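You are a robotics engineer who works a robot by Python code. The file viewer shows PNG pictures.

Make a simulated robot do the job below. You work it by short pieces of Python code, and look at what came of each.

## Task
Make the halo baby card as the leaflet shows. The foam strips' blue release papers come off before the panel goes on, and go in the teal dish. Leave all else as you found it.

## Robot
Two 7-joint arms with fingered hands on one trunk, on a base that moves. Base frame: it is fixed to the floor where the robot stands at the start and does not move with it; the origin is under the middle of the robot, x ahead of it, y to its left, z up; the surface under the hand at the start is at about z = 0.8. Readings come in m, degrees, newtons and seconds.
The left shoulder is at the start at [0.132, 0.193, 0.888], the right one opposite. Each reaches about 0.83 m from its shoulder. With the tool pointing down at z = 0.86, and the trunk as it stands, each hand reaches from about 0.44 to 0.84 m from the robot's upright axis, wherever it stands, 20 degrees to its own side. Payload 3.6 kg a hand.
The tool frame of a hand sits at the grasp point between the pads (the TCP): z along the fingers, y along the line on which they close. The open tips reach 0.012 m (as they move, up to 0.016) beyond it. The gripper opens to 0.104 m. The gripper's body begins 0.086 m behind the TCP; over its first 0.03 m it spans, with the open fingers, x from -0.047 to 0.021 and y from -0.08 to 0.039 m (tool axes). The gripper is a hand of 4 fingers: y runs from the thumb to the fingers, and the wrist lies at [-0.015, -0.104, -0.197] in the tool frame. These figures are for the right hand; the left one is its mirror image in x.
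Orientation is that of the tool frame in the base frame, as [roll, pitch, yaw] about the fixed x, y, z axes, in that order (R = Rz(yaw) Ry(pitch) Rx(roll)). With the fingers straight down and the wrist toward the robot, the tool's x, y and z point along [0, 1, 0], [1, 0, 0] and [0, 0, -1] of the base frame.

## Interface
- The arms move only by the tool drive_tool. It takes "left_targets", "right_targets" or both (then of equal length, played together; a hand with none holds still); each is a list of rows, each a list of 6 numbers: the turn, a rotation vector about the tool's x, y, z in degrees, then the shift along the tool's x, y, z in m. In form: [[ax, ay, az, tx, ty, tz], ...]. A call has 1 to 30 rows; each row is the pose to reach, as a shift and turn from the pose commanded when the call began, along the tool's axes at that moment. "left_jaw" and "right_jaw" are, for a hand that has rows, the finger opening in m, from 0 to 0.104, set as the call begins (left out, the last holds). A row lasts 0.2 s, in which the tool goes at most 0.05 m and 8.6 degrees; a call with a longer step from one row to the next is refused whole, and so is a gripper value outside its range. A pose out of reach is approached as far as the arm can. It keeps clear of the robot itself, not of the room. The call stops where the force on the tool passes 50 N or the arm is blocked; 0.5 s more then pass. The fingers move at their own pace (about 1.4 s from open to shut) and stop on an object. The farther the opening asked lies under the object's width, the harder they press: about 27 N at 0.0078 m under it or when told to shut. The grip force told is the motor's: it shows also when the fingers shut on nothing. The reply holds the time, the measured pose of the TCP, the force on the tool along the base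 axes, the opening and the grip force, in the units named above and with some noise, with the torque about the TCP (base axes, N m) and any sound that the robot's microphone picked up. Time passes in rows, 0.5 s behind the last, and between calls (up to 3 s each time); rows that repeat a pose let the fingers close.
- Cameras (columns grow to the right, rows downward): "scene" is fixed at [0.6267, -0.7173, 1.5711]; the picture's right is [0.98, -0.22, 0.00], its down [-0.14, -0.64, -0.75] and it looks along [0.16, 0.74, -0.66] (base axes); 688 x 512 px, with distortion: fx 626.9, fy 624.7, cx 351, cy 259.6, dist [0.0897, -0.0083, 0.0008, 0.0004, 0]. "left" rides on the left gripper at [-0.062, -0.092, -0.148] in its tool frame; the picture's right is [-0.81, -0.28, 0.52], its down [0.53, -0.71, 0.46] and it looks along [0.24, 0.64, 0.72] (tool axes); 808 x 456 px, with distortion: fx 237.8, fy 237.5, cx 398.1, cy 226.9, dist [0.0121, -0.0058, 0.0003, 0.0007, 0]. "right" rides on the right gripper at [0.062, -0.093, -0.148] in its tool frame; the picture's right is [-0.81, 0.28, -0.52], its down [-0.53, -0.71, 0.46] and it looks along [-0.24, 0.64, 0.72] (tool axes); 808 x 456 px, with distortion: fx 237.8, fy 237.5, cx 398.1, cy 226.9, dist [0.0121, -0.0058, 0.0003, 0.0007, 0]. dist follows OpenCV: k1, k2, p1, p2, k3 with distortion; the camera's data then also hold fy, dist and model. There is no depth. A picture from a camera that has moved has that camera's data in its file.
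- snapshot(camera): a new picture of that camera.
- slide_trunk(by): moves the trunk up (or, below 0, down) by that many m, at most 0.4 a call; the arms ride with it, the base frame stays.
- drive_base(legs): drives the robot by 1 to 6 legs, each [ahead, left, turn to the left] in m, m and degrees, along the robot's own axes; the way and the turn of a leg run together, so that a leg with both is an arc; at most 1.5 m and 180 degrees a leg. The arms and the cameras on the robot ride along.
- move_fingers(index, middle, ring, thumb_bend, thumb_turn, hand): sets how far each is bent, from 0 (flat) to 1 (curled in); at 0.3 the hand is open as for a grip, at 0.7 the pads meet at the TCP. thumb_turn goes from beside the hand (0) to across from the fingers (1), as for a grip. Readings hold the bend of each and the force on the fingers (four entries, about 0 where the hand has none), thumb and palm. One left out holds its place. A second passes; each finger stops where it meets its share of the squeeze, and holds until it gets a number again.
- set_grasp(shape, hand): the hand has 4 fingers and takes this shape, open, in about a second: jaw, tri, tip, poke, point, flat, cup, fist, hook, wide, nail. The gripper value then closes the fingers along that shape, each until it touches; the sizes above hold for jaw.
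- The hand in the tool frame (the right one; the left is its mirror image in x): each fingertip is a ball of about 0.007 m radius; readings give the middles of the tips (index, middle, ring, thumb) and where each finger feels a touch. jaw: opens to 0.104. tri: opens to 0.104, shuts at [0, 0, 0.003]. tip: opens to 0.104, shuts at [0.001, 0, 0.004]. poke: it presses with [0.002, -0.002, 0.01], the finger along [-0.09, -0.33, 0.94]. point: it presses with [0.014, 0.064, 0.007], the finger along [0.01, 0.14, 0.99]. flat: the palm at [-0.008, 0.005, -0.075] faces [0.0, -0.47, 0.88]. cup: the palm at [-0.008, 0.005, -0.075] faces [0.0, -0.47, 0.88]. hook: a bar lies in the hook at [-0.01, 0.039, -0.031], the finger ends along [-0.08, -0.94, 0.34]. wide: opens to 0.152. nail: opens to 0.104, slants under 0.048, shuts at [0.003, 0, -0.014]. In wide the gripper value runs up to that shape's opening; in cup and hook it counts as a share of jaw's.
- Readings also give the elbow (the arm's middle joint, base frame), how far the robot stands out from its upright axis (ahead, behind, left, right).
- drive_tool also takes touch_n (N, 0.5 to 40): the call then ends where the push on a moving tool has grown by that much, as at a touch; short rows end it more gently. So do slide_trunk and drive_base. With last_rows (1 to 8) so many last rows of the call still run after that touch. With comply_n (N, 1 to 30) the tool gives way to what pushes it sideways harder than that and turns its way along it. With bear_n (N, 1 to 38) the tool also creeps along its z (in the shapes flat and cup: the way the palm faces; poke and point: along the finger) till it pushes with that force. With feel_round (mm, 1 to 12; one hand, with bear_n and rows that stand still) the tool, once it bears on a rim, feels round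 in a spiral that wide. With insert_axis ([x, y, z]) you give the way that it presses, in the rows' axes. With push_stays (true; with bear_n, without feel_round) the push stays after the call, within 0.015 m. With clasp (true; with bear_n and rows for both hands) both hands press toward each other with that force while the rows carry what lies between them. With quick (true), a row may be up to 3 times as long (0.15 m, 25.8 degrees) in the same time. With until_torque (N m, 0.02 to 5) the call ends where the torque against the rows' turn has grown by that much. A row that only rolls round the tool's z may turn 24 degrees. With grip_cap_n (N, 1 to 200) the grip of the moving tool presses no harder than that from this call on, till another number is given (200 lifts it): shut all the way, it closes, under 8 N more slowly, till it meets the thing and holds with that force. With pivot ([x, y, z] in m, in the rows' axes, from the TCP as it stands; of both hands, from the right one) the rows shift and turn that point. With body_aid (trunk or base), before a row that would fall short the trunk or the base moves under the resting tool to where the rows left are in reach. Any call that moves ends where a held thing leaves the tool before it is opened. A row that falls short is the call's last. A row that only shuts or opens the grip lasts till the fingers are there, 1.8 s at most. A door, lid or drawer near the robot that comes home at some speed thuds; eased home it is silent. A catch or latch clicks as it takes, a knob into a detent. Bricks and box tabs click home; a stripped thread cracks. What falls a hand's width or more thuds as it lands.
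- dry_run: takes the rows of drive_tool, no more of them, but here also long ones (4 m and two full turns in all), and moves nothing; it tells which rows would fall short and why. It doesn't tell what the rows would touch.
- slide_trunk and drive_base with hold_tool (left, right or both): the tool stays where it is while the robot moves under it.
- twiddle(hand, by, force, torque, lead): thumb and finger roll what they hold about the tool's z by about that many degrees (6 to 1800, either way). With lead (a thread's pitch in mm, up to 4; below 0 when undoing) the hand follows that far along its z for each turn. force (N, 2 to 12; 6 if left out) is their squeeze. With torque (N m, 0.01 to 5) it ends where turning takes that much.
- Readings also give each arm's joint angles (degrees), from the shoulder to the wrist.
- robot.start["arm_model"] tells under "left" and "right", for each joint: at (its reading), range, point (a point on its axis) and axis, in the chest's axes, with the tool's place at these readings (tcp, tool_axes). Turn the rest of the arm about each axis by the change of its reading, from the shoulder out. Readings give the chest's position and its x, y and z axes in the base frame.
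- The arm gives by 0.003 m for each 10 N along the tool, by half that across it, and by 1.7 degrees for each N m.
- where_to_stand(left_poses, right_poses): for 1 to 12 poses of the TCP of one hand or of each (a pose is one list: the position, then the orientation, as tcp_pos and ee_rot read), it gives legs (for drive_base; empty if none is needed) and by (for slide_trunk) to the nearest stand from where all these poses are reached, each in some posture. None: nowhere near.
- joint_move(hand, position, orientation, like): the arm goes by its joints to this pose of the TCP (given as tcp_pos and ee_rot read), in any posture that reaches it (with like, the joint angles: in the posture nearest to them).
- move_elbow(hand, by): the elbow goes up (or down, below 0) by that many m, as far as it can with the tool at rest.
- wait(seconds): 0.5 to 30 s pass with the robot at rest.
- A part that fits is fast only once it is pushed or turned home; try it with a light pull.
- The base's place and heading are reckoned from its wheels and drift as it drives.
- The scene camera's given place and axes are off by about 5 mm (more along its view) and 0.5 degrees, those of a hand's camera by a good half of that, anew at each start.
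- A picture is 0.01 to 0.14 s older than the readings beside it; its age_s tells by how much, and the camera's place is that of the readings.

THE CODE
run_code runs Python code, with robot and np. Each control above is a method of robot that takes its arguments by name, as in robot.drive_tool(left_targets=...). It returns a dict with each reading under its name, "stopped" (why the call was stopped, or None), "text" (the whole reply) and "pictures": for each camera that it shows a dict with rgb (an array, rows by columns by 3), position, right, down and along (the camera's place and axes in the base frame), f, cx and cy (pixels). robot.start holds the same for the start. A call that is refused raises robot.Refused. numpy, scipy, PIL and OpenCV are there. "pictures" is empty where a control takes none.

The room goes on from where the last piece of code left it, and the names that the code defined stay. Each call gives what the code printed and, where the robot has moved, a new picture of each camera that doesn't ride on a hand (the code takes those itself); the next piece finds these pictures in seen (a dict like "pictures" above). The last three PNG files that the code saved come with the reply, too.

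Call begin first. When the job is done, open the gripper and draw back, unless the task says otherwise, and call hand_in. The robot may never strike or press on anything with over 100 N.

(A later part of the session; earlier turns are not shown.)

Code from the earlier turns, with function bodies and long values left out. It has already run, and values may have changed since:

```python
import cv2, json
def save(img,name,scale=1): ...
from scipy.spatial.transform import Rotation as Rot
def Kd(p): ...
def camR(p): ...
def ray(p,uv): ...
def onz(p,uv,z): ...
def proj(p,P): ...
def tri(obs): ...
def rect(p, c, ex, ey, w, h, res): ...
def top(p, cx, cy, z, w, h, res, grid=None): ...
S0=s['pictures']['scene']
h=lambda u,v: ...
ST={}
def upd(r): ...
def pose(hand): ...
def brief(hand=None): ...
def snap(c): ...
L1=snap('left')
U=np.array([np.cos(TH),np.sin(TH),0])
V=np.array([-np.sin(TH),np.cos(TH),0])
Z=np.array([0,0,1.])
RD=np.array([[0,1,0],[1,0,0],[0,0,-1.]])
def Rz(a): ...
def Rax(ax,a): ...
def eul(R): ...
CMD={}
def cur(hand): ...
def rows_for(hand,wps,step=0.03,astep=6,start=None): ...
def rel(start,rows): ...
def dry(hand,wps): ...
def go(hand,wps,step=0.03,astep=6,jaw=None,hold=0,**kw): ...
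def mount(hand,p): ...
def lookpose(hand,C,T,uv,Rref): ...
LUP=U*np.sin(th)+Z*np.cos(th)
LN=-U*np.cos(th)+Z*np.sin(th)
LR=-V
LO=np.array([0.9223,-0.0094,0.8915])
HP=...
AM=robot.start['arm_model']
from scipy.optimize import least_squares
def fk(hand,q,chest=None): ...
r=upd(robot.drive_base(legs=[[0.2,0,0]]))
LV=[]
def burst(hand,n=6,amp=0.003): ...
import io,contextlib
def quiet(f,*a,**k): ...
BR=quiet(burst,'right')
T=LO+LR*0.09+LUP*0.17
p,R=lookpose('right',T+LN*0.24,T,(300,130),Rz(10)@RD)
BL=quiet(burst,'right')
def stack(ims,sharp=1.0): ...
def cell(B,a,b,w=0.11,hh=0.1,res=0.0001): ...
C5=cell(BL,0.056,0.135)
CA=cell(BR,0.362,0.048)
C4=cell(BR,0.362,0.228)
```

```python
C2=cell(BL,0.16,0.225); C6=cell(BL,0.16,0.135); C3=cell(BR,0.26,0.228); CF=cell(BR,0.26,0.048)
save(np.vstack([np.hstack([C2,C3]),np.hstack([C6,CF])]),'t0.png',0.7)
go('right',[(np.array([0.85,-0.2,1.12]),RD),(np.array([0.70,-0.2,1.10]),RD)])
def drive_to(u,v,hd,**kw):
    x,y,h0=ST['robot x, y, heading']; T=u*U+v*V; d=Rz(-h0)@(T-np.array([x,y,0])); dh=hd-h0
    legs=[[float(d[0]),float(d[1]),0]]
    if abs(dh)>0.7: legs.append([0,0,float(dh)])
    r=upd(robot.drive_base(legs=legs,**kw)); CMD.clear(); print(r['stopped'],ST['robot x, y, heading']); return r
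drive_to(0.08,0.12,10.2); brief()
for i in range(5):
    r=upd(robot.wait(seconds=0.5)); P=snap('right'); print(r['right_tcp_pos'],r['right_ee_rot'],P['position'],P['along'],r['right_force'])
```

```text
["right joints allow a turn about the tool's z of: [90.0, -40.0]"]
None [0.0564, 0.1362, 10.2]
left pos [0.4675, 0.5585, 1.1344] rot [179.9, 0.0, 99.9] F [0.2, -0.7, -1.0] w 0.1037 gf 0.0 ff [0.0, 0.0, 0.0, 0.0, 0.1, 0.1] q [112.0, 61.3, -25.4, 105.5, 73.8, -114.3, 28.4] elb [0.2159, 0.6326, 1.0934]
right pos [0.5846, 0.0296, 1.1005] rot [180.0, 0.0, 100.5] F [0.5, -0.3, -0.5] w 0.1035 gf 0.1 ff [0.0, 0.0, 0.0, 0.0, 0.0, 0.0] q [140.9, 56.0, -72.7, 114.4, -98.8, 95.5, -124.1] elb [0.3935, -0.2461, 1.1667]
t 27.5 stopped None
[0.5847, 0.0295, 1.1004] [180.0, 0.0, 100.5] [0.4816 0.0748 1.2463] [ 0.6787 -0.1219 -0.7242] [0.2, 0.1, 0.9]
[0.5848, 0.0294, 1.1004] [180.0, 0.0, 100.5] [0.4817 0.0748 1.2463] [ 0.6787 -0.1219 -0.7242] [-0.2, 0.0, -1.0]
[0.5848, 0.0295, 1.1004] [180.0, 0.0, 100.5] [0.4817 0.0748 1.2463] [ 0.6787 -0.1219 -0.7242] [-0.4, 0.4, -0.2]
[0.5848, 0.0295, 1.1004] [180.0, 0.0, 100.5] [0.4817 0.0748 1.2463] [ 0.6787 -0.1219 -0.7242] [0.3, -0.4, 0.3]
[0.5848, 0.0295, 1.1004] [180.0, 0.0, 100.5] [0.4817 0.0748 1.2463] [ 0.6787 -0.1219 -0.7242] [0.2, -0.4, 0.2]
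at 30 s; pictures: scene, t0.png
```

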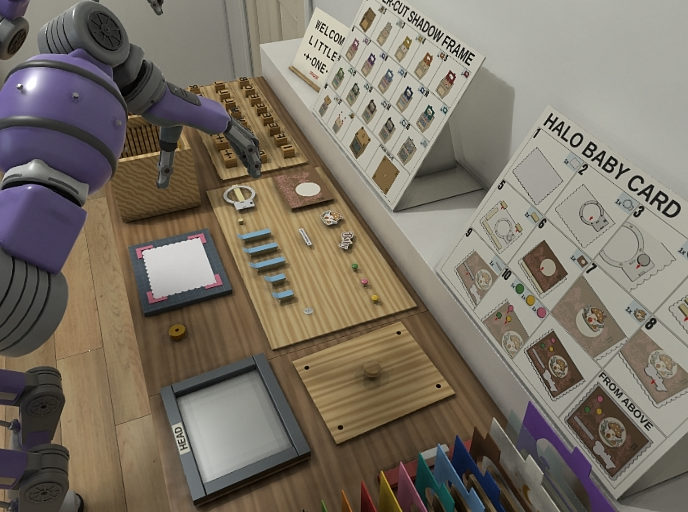

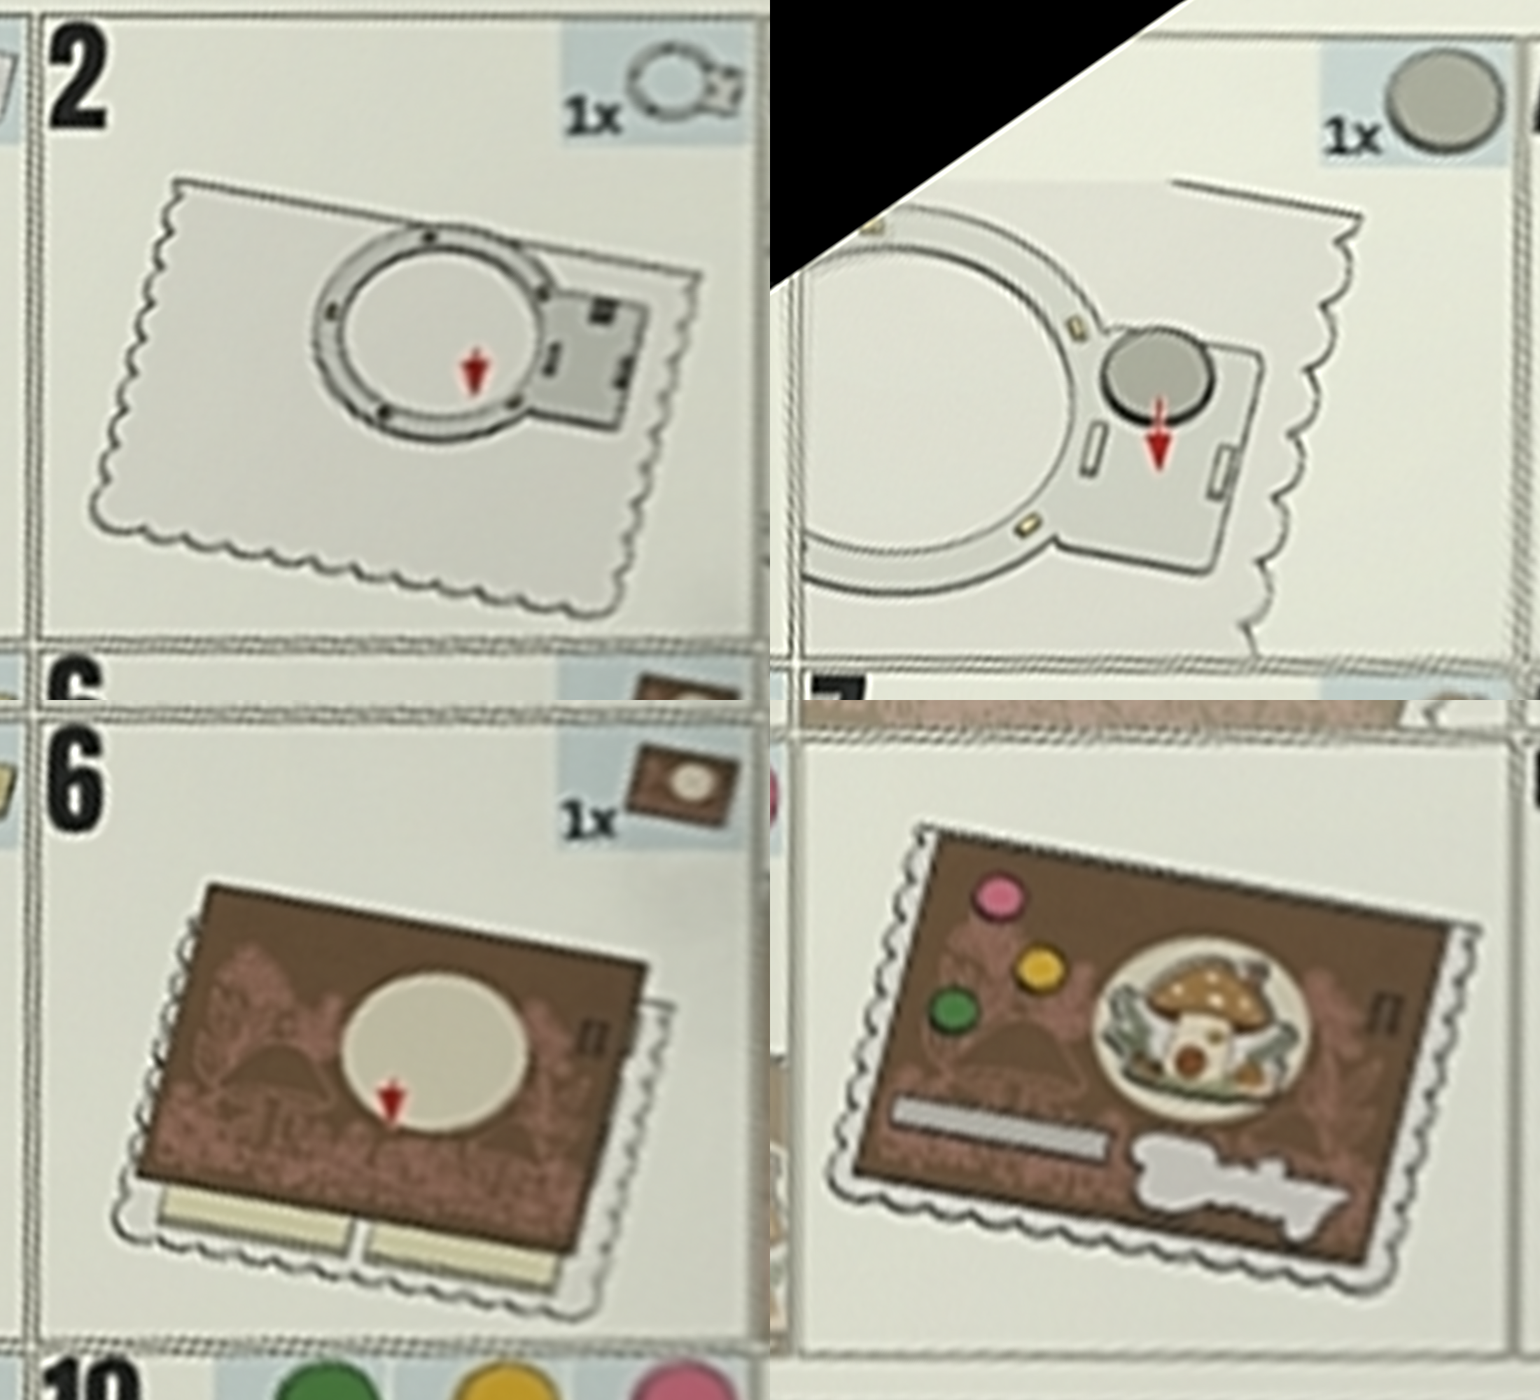

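```python
def W(u,v,z): return u*U+v*V+z*Z
def uvz(p): p=np.array(p); return np.array([p@U,p@V,p[2]])
def RY(psi=0): return Rz(10.2+psi)@RD
def ttop(p,u,v,z,w,hh,res,grid=0.01,lab=2):
    im=rect(p,W(u,v,z),-V,-U,w,hh,res).copy(); H,Wd=im.shape[:2]
    if grid:
        for k in range(int(np.ceil((v-w/2)/grid)),int((v+w/2)/grid)+1):
            y=k*grid; a=int(round(Wd/2-(y-v)/res)); cv2.line(im,(a,0),(a,8),(255,0,0),1)
            if k%lab==0: cv2.putText(im,'%d'%round(y*1000),(a-12,20),0,0.4,(255,0,0),1)
        for k in range(int(np.ceil((u-hh/2)/grid)),int((u+hh/2)/grid)+1):
            x=k*grid; b=int(round(H/2-(x-u)/res)); cv2.line(im,(0,b),(8,b),(255,0,0),1)
            if k%lab==0: cv2.putText(im,'%d'%round(x*1000),(10,b+4),0,0.4,(255,0,0),1)
    return im
def shot(hand='right'):
    P=snap(hand); P=dict(P); P['tcp']=pose(hand); P['hand']=hand; return P
SV=[]
wp=[(0.60,-0.02,0.89,0),(0.72,-0.12,0.88,0),(0.74,-0.02,0.88,0),(0.74,0.12,0.89,10)]
print(dry('right',[(W(*w[:3]),RY(w[3])) for w in wp]))
for w in wp:
    quiet(go,'right',(W(*w[:3]),RY(w[3])),hold=2); P=shot(); SV.append(P); print(uvz(P['tcp'][0]),mount('right',P)[0],ST['right_joint angles'],ST['right_elbow'],ST['chest position'])
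save(SV[1]['rgb'],'t0.png',2);save(SV[2]['rgb'],'t1.png',2);save(SV[3]['rgb'],'t2.png',2)
```

```text
every row is in reach
right fingertips at the last pose, as now bent (base frame): [[0.758, 0.274, 0.886], [0.765, 0.259, 0.885], [0.771, 0.243, 0.889], [0.651, 0.228, 0.887]]
[ 0.6    -0.0193  0.8885] [ 0.0644 -0.092  -0.1476] [119.6, 51.8, -88.3, 122.8, -127.5, 78.8, -106.1] [0.4221, -0.2275, 1.088] [0.1194, 0.148, 1.108]
[ 0.7195 -0.119   0.8798] [ 0.0632 -0.092  -0.1463] [117.9, 51.6, -86.5, 91.4, -118.5, 62.0, -134.4] [0.4193, -0.2212, 1.0787] [0.1194, 0.1481, 1.1079]
[ 0.7378 -0.02    0.8789] [ 0.0621 -0.0917 -0.1482] [118.1, 37.1, -86.6, 86.6, -123.3, 67.1, -125.1] [0.4588, -0.1554, 1.075] [0.1195, 0.1477, 1.1079]
[0.7382 0.121  0.8906] [ 0.062  -0.0906 -0.1464] [119.5, 18.5, -86.5, 77.1, -122.5, 68.1, -126.7] [0.4832, -0.0558, 1.0812] [0.1195, 0.1478, 1.1079]
at 37 s; pictures: scene, t0.png, t1.png, t2.png
```

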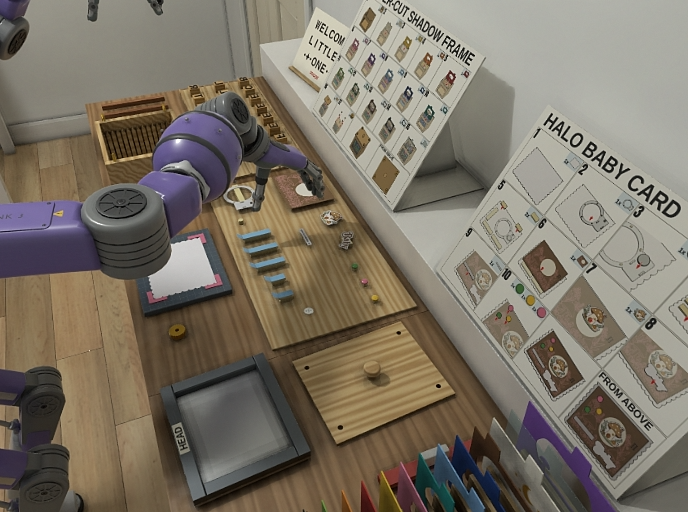

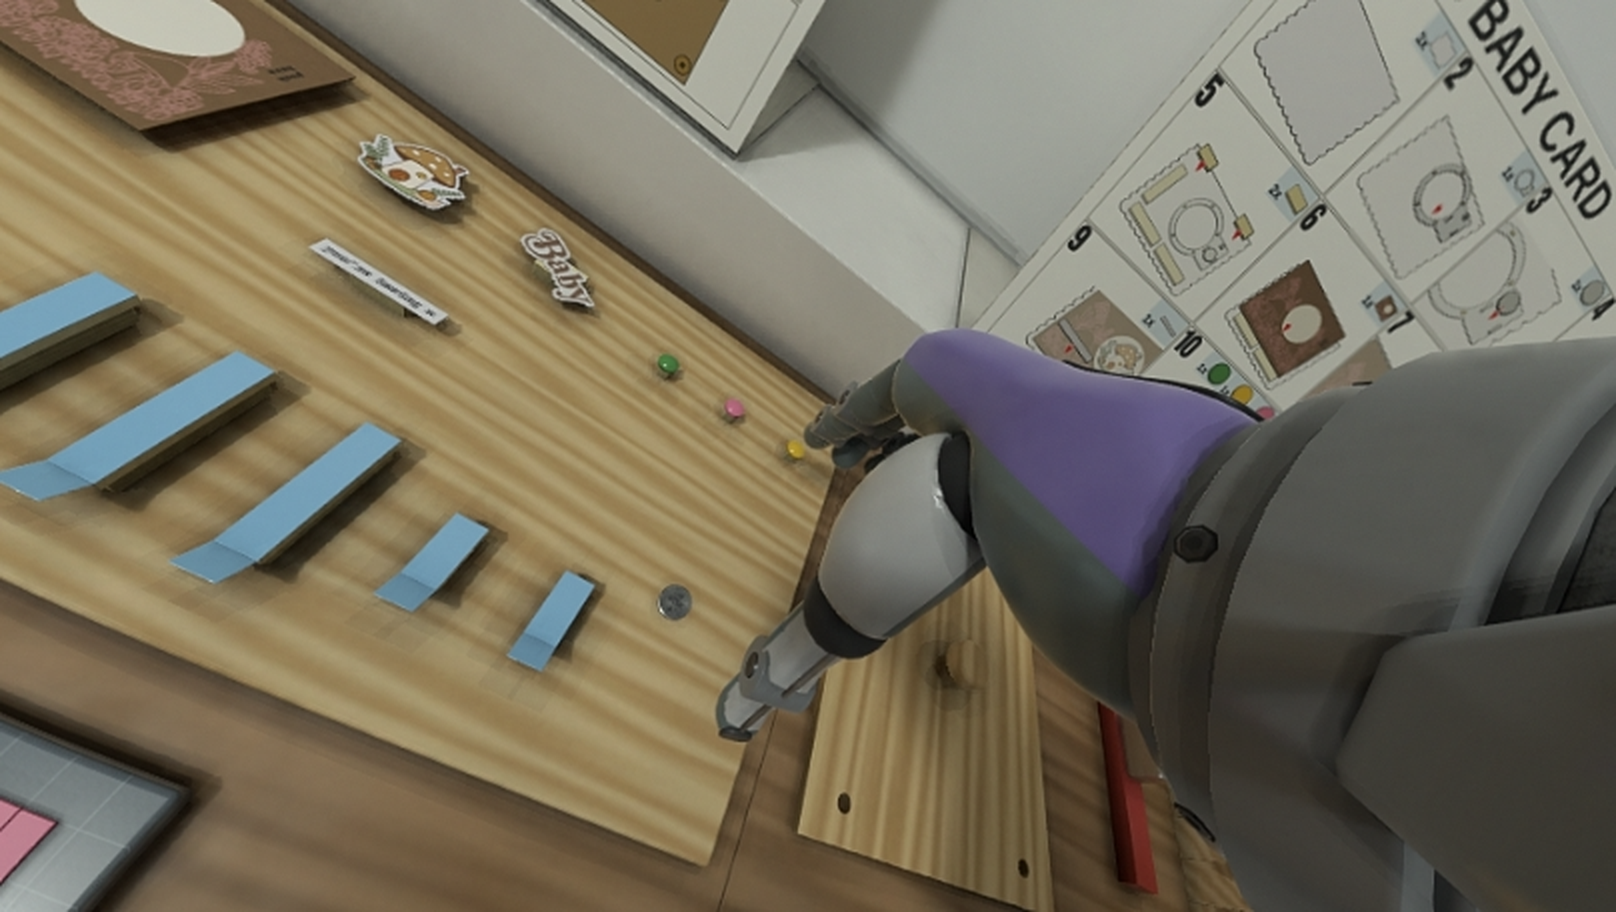

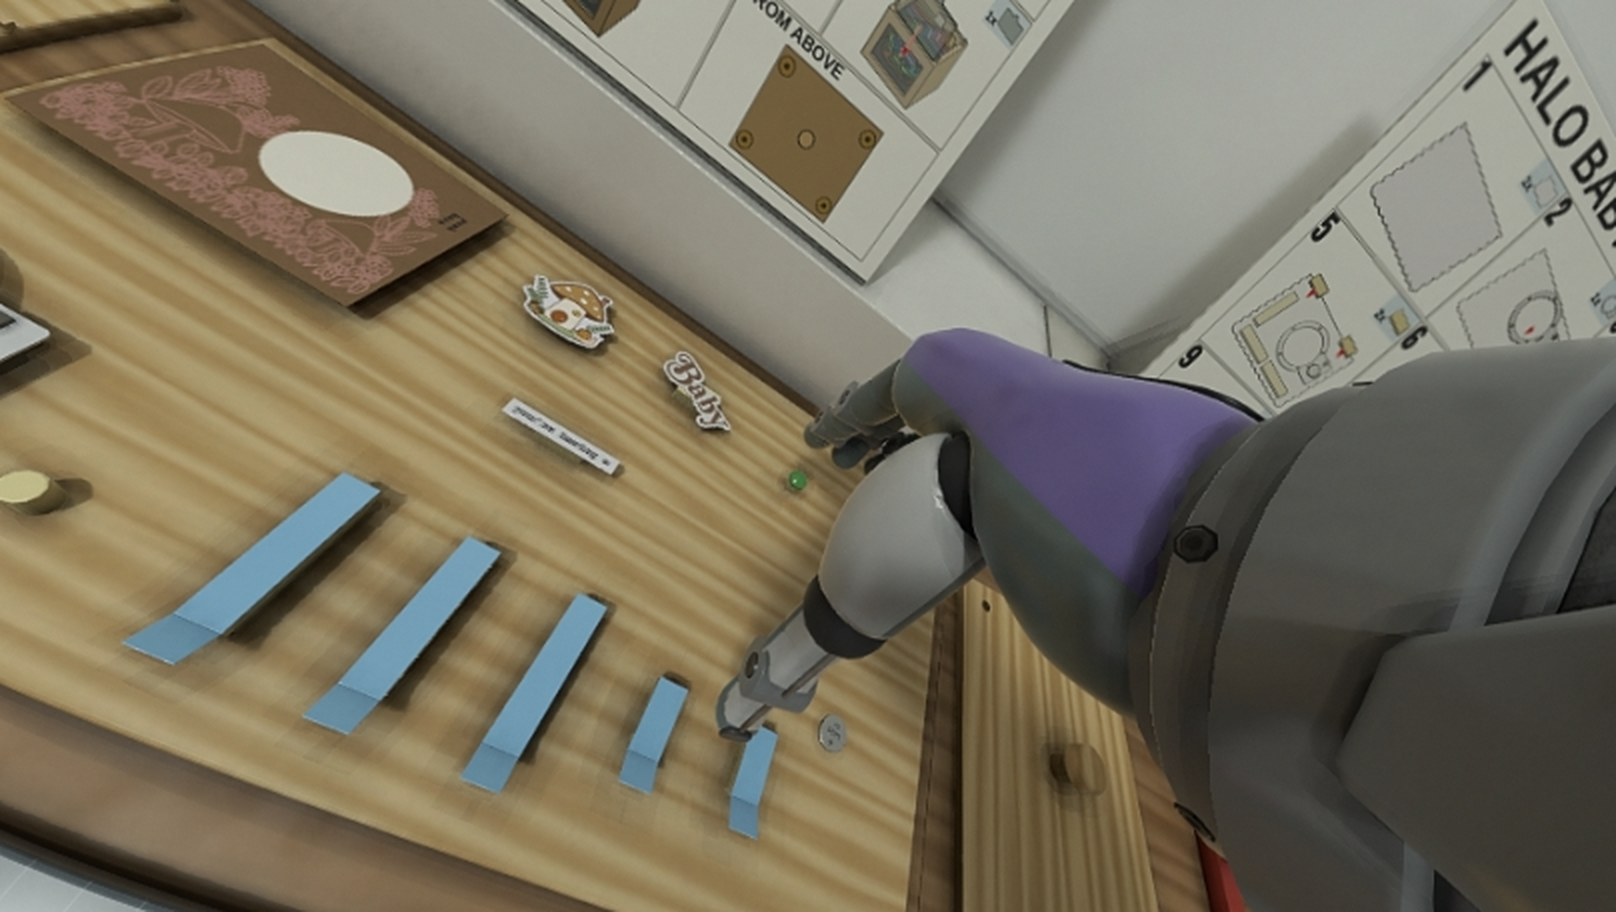

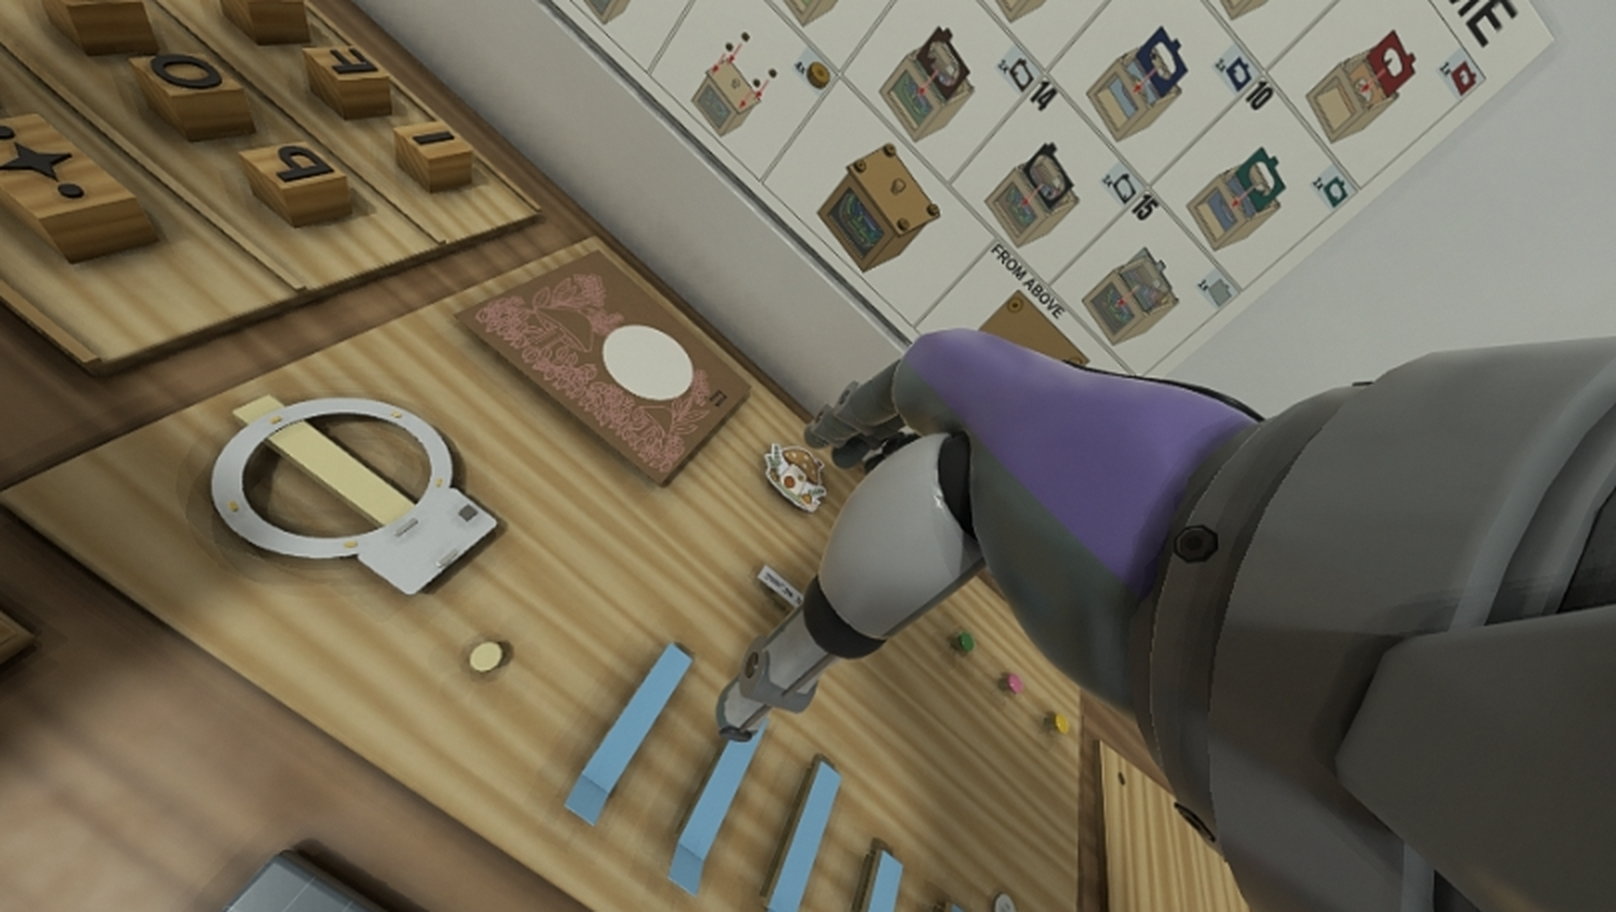

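```python
save(ttop(SV[2],0.785,0.07,0.815,0.2,0.14,0.00015),'t0.png')
save(ttop(SV[3],0.76,0.25,0.815,0.22,0.26,0.00022),'t1.png')
save(ttop(SV[0],0.59,0.06,0.808,0.32,0.29,0.00025),'t2.png')
```

```text
at 37 s; pictures: t0.png, t1.png, t2.png
```

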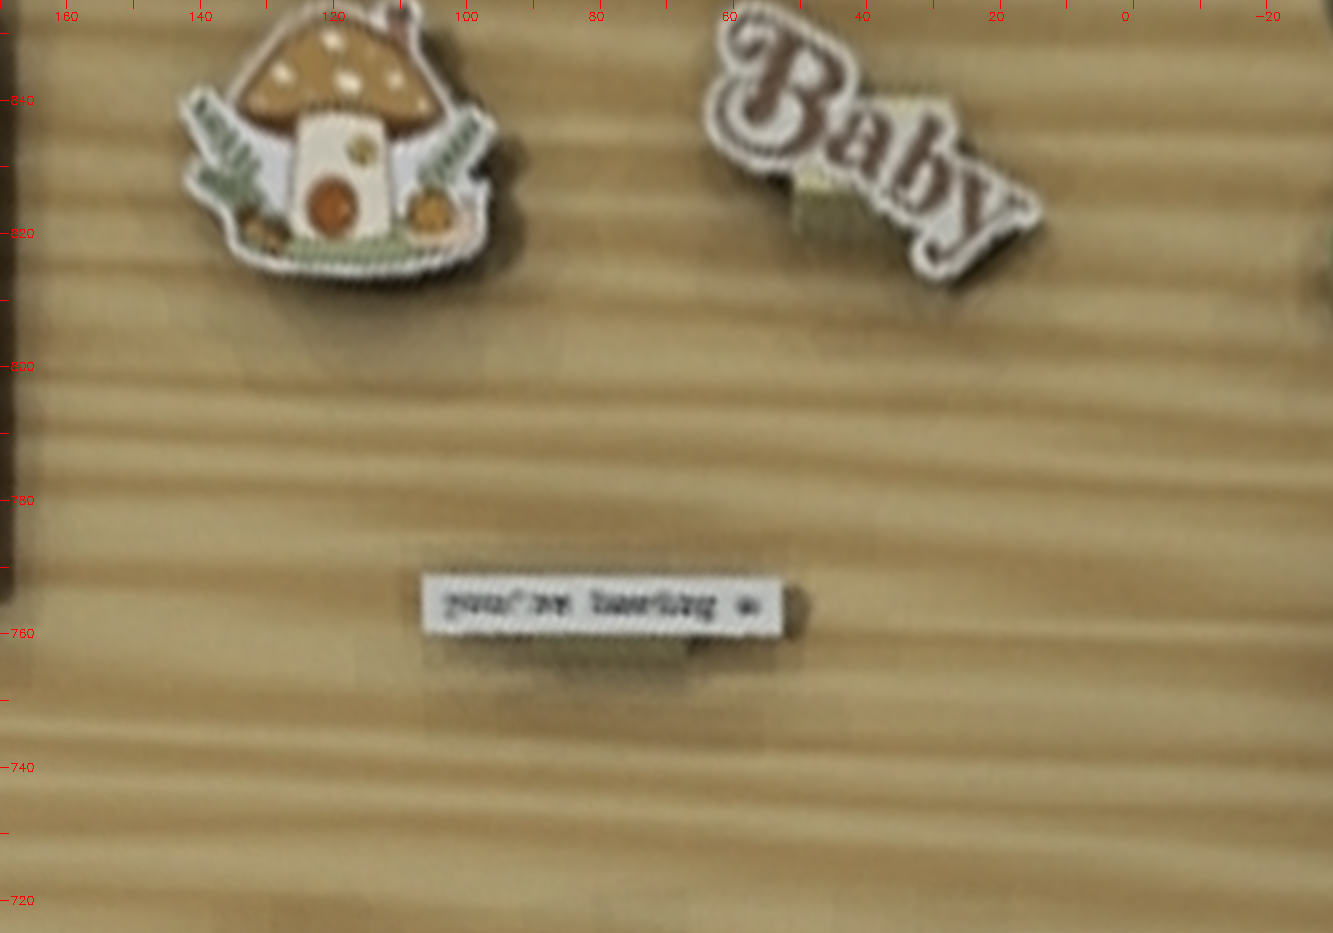

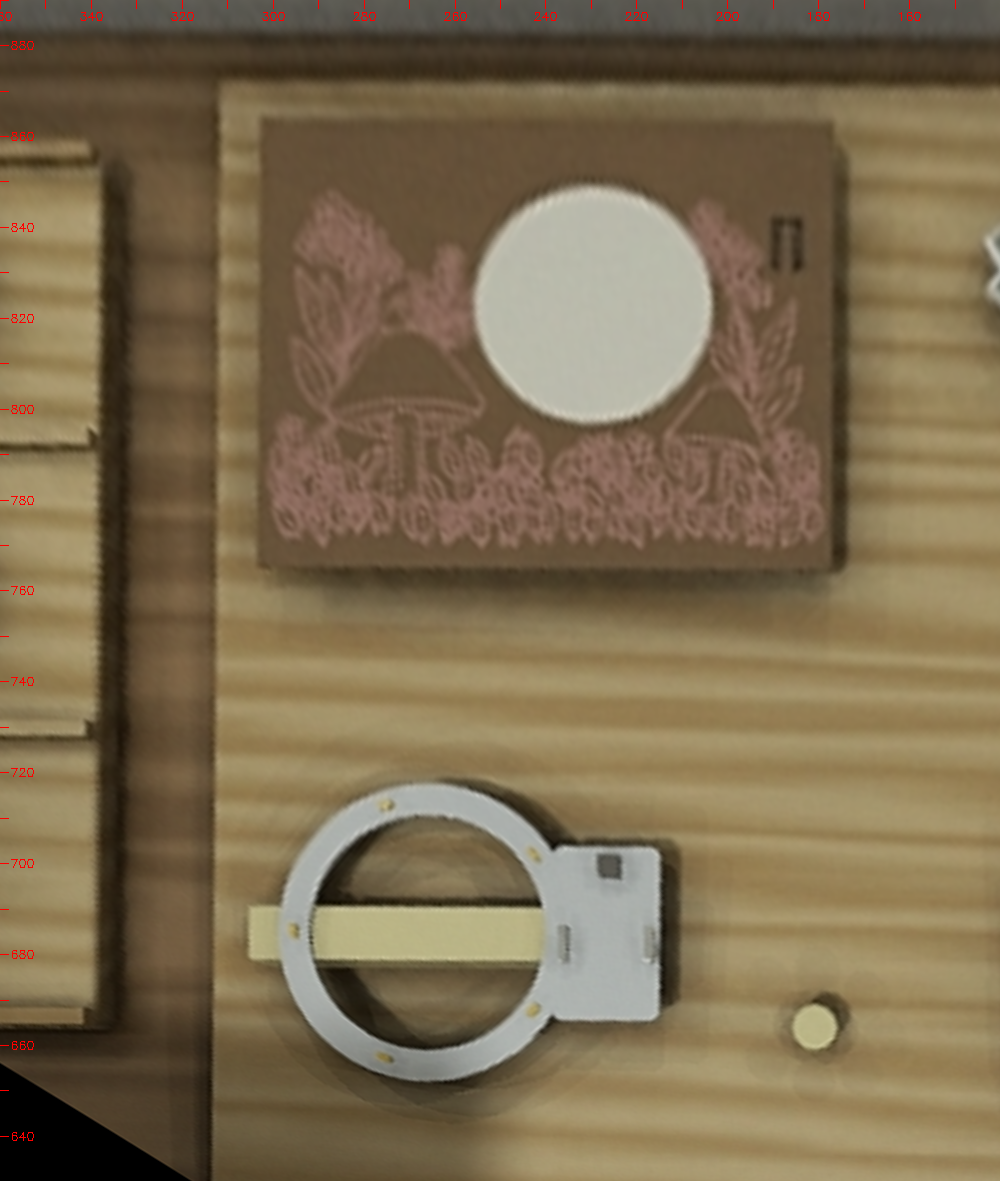

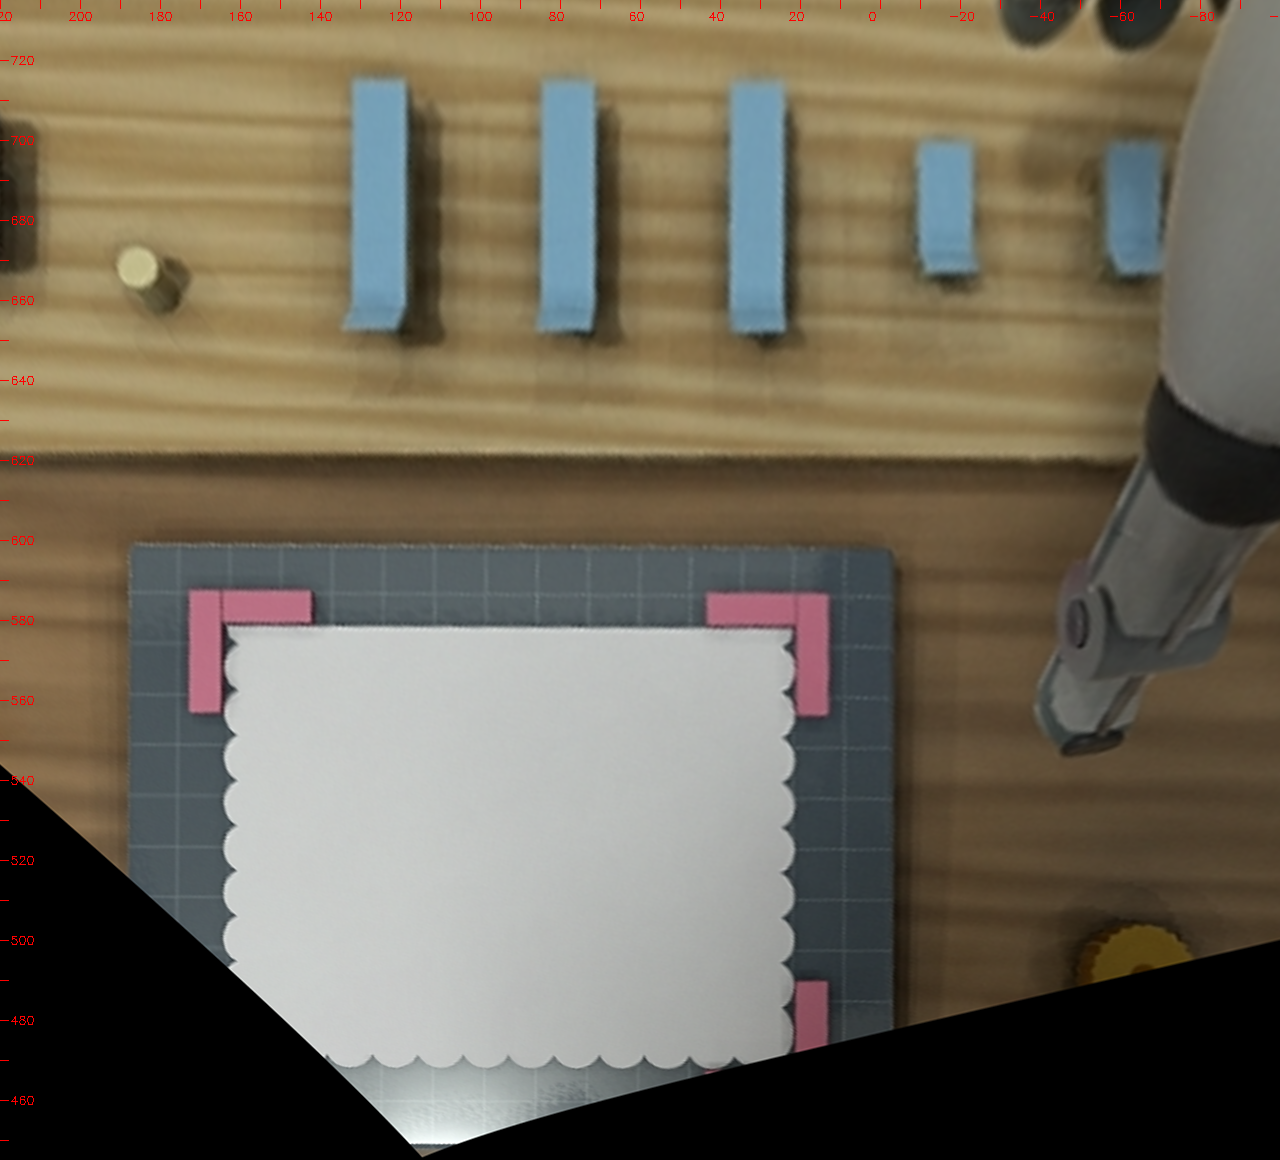

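```python
def short(t): return t.split('\n')[0][:260]
for (u,v,z) in [(0.68,0.05,0.88),(0.52,0.09,0.87)]:
    for psi in (-90,-45,45,90,135):
        print(u,v,psi,short(dry('right',[(W(u,v,z),RY(0)),(W(u,v,z),RY(psi))])))
def ik(hand,p,R,q0,chest=None,wq=0.002):
    lo,hi=np.array(AM[hand]['range']).T
    def f(q):
        pp,RR,pts=fk(hand,q,chest)
        return np.r_[(pp-p)*100,Rot.from_matrix(R.T@RR).as_rotvec()*20,(q-q0)*wq]
    s=least_squares(f,np.clip(q0,lo+.01,hi-.01),bounds=(lo,hi))
    pp,RR,pts=fk(hand,s.x,chest)
    return s.x,np.linalg.norm(pp-p),np.degrees(Rot.from_matrix(R.T@RR).magnitude()),pts
```

```text
0.68 0.05 -90 every row is in reach
0.68 0.05 -45 every row is in reach
0.68 0.05 45 every row is in reach
0.68 0.05 90 right hand would fall short: row 2 (row 2: joint 7 at its end (1 is at the shoulder); short by 0.0 m and 44.0 degrees; another posture of the arm reaches the last pose; with body_aid the robot looks for a place from which the rows are in reach)
0.68 0.05 135 right hand would fall short: row 2 (row 2: joint 7 at its end (1 is at the shoulder); short by 0.0 m and 88.0 degrees; the last pose is in reach with the trunk moved by -0.05 m; with body_aid the robot looks for a place from which the rows are in reach)
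0.52 0.09 -90 every row is in reach
0.52 0.09 -45 every row is in reach
0.52 0.09 45 every row is in reach
0.52 0.09 90 right hand would fall short: row 2 (row 2: joint 7 at its end (1 is at the shoulder); short by 0.001 m and 21.0 degrees; another posture of the arm reaches the last pose; with body_aid the robot looks for a place from which the rows are in reach)
0.52 0.09 135 right hand would fall short: row 2 (row 2: joint 7 at its end (1 is at the shoulder); short by 0.0 m and 66.0 degrees; another posture of the arm reaches the last pose; with body_aid the robot looks for a place from which the rows are in reach)
at 37 s; pictures: scene
```

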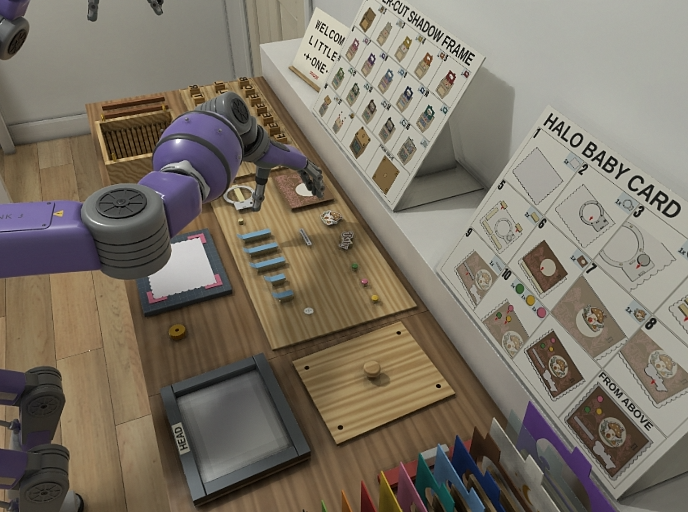

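```python
print('box',uvz(tri([(S0,h(398,330)),(L1,h(893,592))])[0]), [uvz(onz(S0,h(*q),0.8)) for q in [(245,443),(400,410)]])
def RT(psi=0,tx=0,ty=0): return RY(psi)@Rot.from_rotvec(np.radians([tx,ty,0])).as_matrix()
wp=[(0.76,0.10,0.88,40,0,0),(0.72,0.05,0.90,20,20,0),(0.70,0.10,0.88,-30,0,0),(0.68,0.05,0.87,-60,0,0),(0.66,-0.02,0.87,-90,0,0),(0.66,-0.06,0.95,-90,-15,0),(0.58,0.0,0.90,-60,0,15),(0.56,0.05,0.87,-20,0,0),(0.60,0.06,0.92,30,0,-15),(0.68,0.0,0.95,0,-20,0),(0.70,-0.02,0.86,0,0,0)]
print(short(dry('right',[(W(*w[:3]),RT(*w[3:])) for w in wp[:6]])))
for w in wp:
    t=dry('right',[(W(*w[:3]),RT(*w[3:]))])
    if 'every row' not in t: print(w,short(t)); continue
    quiet(go,'right',(W(*w[:3]),RT(*w[3:])),hold=3); P=shot(); P['cmd']=cur('right'); P['q']=ST['right_joint angles']; SV.append(P); print(uvz(P['tcp'][0]),mount('right',P)[0],ST['right_joint angles'],ST['right_elbow'],ST['chest position'])
save(SV[8]['rgb'],'t0.png',2)
```

```text
box [0.6143 0.2774 0.8901] [array([0.4585, 0.2835, 0.8   ]), array([0.6116, 0.2807, 0.8   ])]
every row is in reach
[0.7576 0.0995 0.8785] [ 0.0629 -0.0907 -0.1486] [125.1, 21.3, -98.1, 66.3, -90.2, 47.6, -172.1] [0.4793, -0.0736, 1.104] [0.1184, 0.1481, 1.1062]
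[0.7163 0.0519 0.9001] [ 0.0618 -0.093  -0.1474] [131.7, 19.4, -102.1, 63.5, -85.9, 70.1, -154.7] [0.4796, -0.062, 1.1387] [0.1183, 0.148, 1.1063]
[0.6977 0.102  0.8781] [ 0.0627 -0.093  -0.1481] [135.9, 10.7, -112.4, 82.9, -111.5, 80.7, -73.0] [0.4766, -0.0184, 1.1571] [0.1183, 0.1481, 1.1063]
[0.6764 0.0491 0.8692] [ 0.063  -0.0942 -0.1476] [135.5, 10.7, -113.9, 80.4, -103.3, 94.5, -50.8] [0.4779, -0.0158, 1.1504] [0.1187, 0.1491, 1.1058]
!! stopped: None err 0.0071 1.0
[ 0.6538 -0.018   0.8673] [ 0.0633 -0.0923 -0.1482] [134.0, 15.6, -114.6, 76.8, -93.8, 103.4, -32.0] [0.475, -0.0449, 1.1431] [0.1181, 0.1482, 1.1089]
[ 0.6602 -0.0618  0.9519] [ 0.061  -0.0936 -0.1481] [143.3, 12.1, -121.5, 74.5, -93.7, 113.4, -39.6] [0.4664, -0.0286, 1.1934] [0.118, 0.147, 1.1108]
[ 0.5813 -0.0006  0.9023] [ 0.0622 -0.095  -0.1467] [148.6, 29.1, -120.7, 122.8, -109.8, 90.1, -22.9] [0.4471, -0.1218, 1.209] [0.1181, 0.1469, 1.1103]
[0.5619 0.0502 0.8735] [ 0.0617 -0.0936 -0.1474] [146.1, 26.2, -120.8, 124.4, -117.4, 79.5, -57.8] [0.4562, -0.1038, 1.1988] [0.1187, 0.1476, 1.1094]
[0.6017 0.0585 0.9219] [ 0.0638 -0.0922 -0.1485] [149.3, 34.1, -116.6, 119.9, -117.9, 60.4, -118.7] [0.4409, -0.1472, 1.2118] [0.1187, 0.1484, 1.1082]
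[0.6803 0.0003 0.9521] [ 0.0624 -0.0925 -0.1475] [142.5, 44.2, -113.0, 118.0, -141.4, 65.5, -88.5] [0.4305, -0.1959, 1.1716] [0.1187, 0.1484, 1.1082]
[ 0.7006 -0.0206  0.8614] [ 0.0617 -0.0925 -0.1487] [136.3, 38.4, -116.2, 97.1, -118.1, 54.6, -107.9] [0.4505, -0.1651, 1.147] [0.1187, 0.1484, 1.1082]
at 58 s; pictures: scene, t0.png
```

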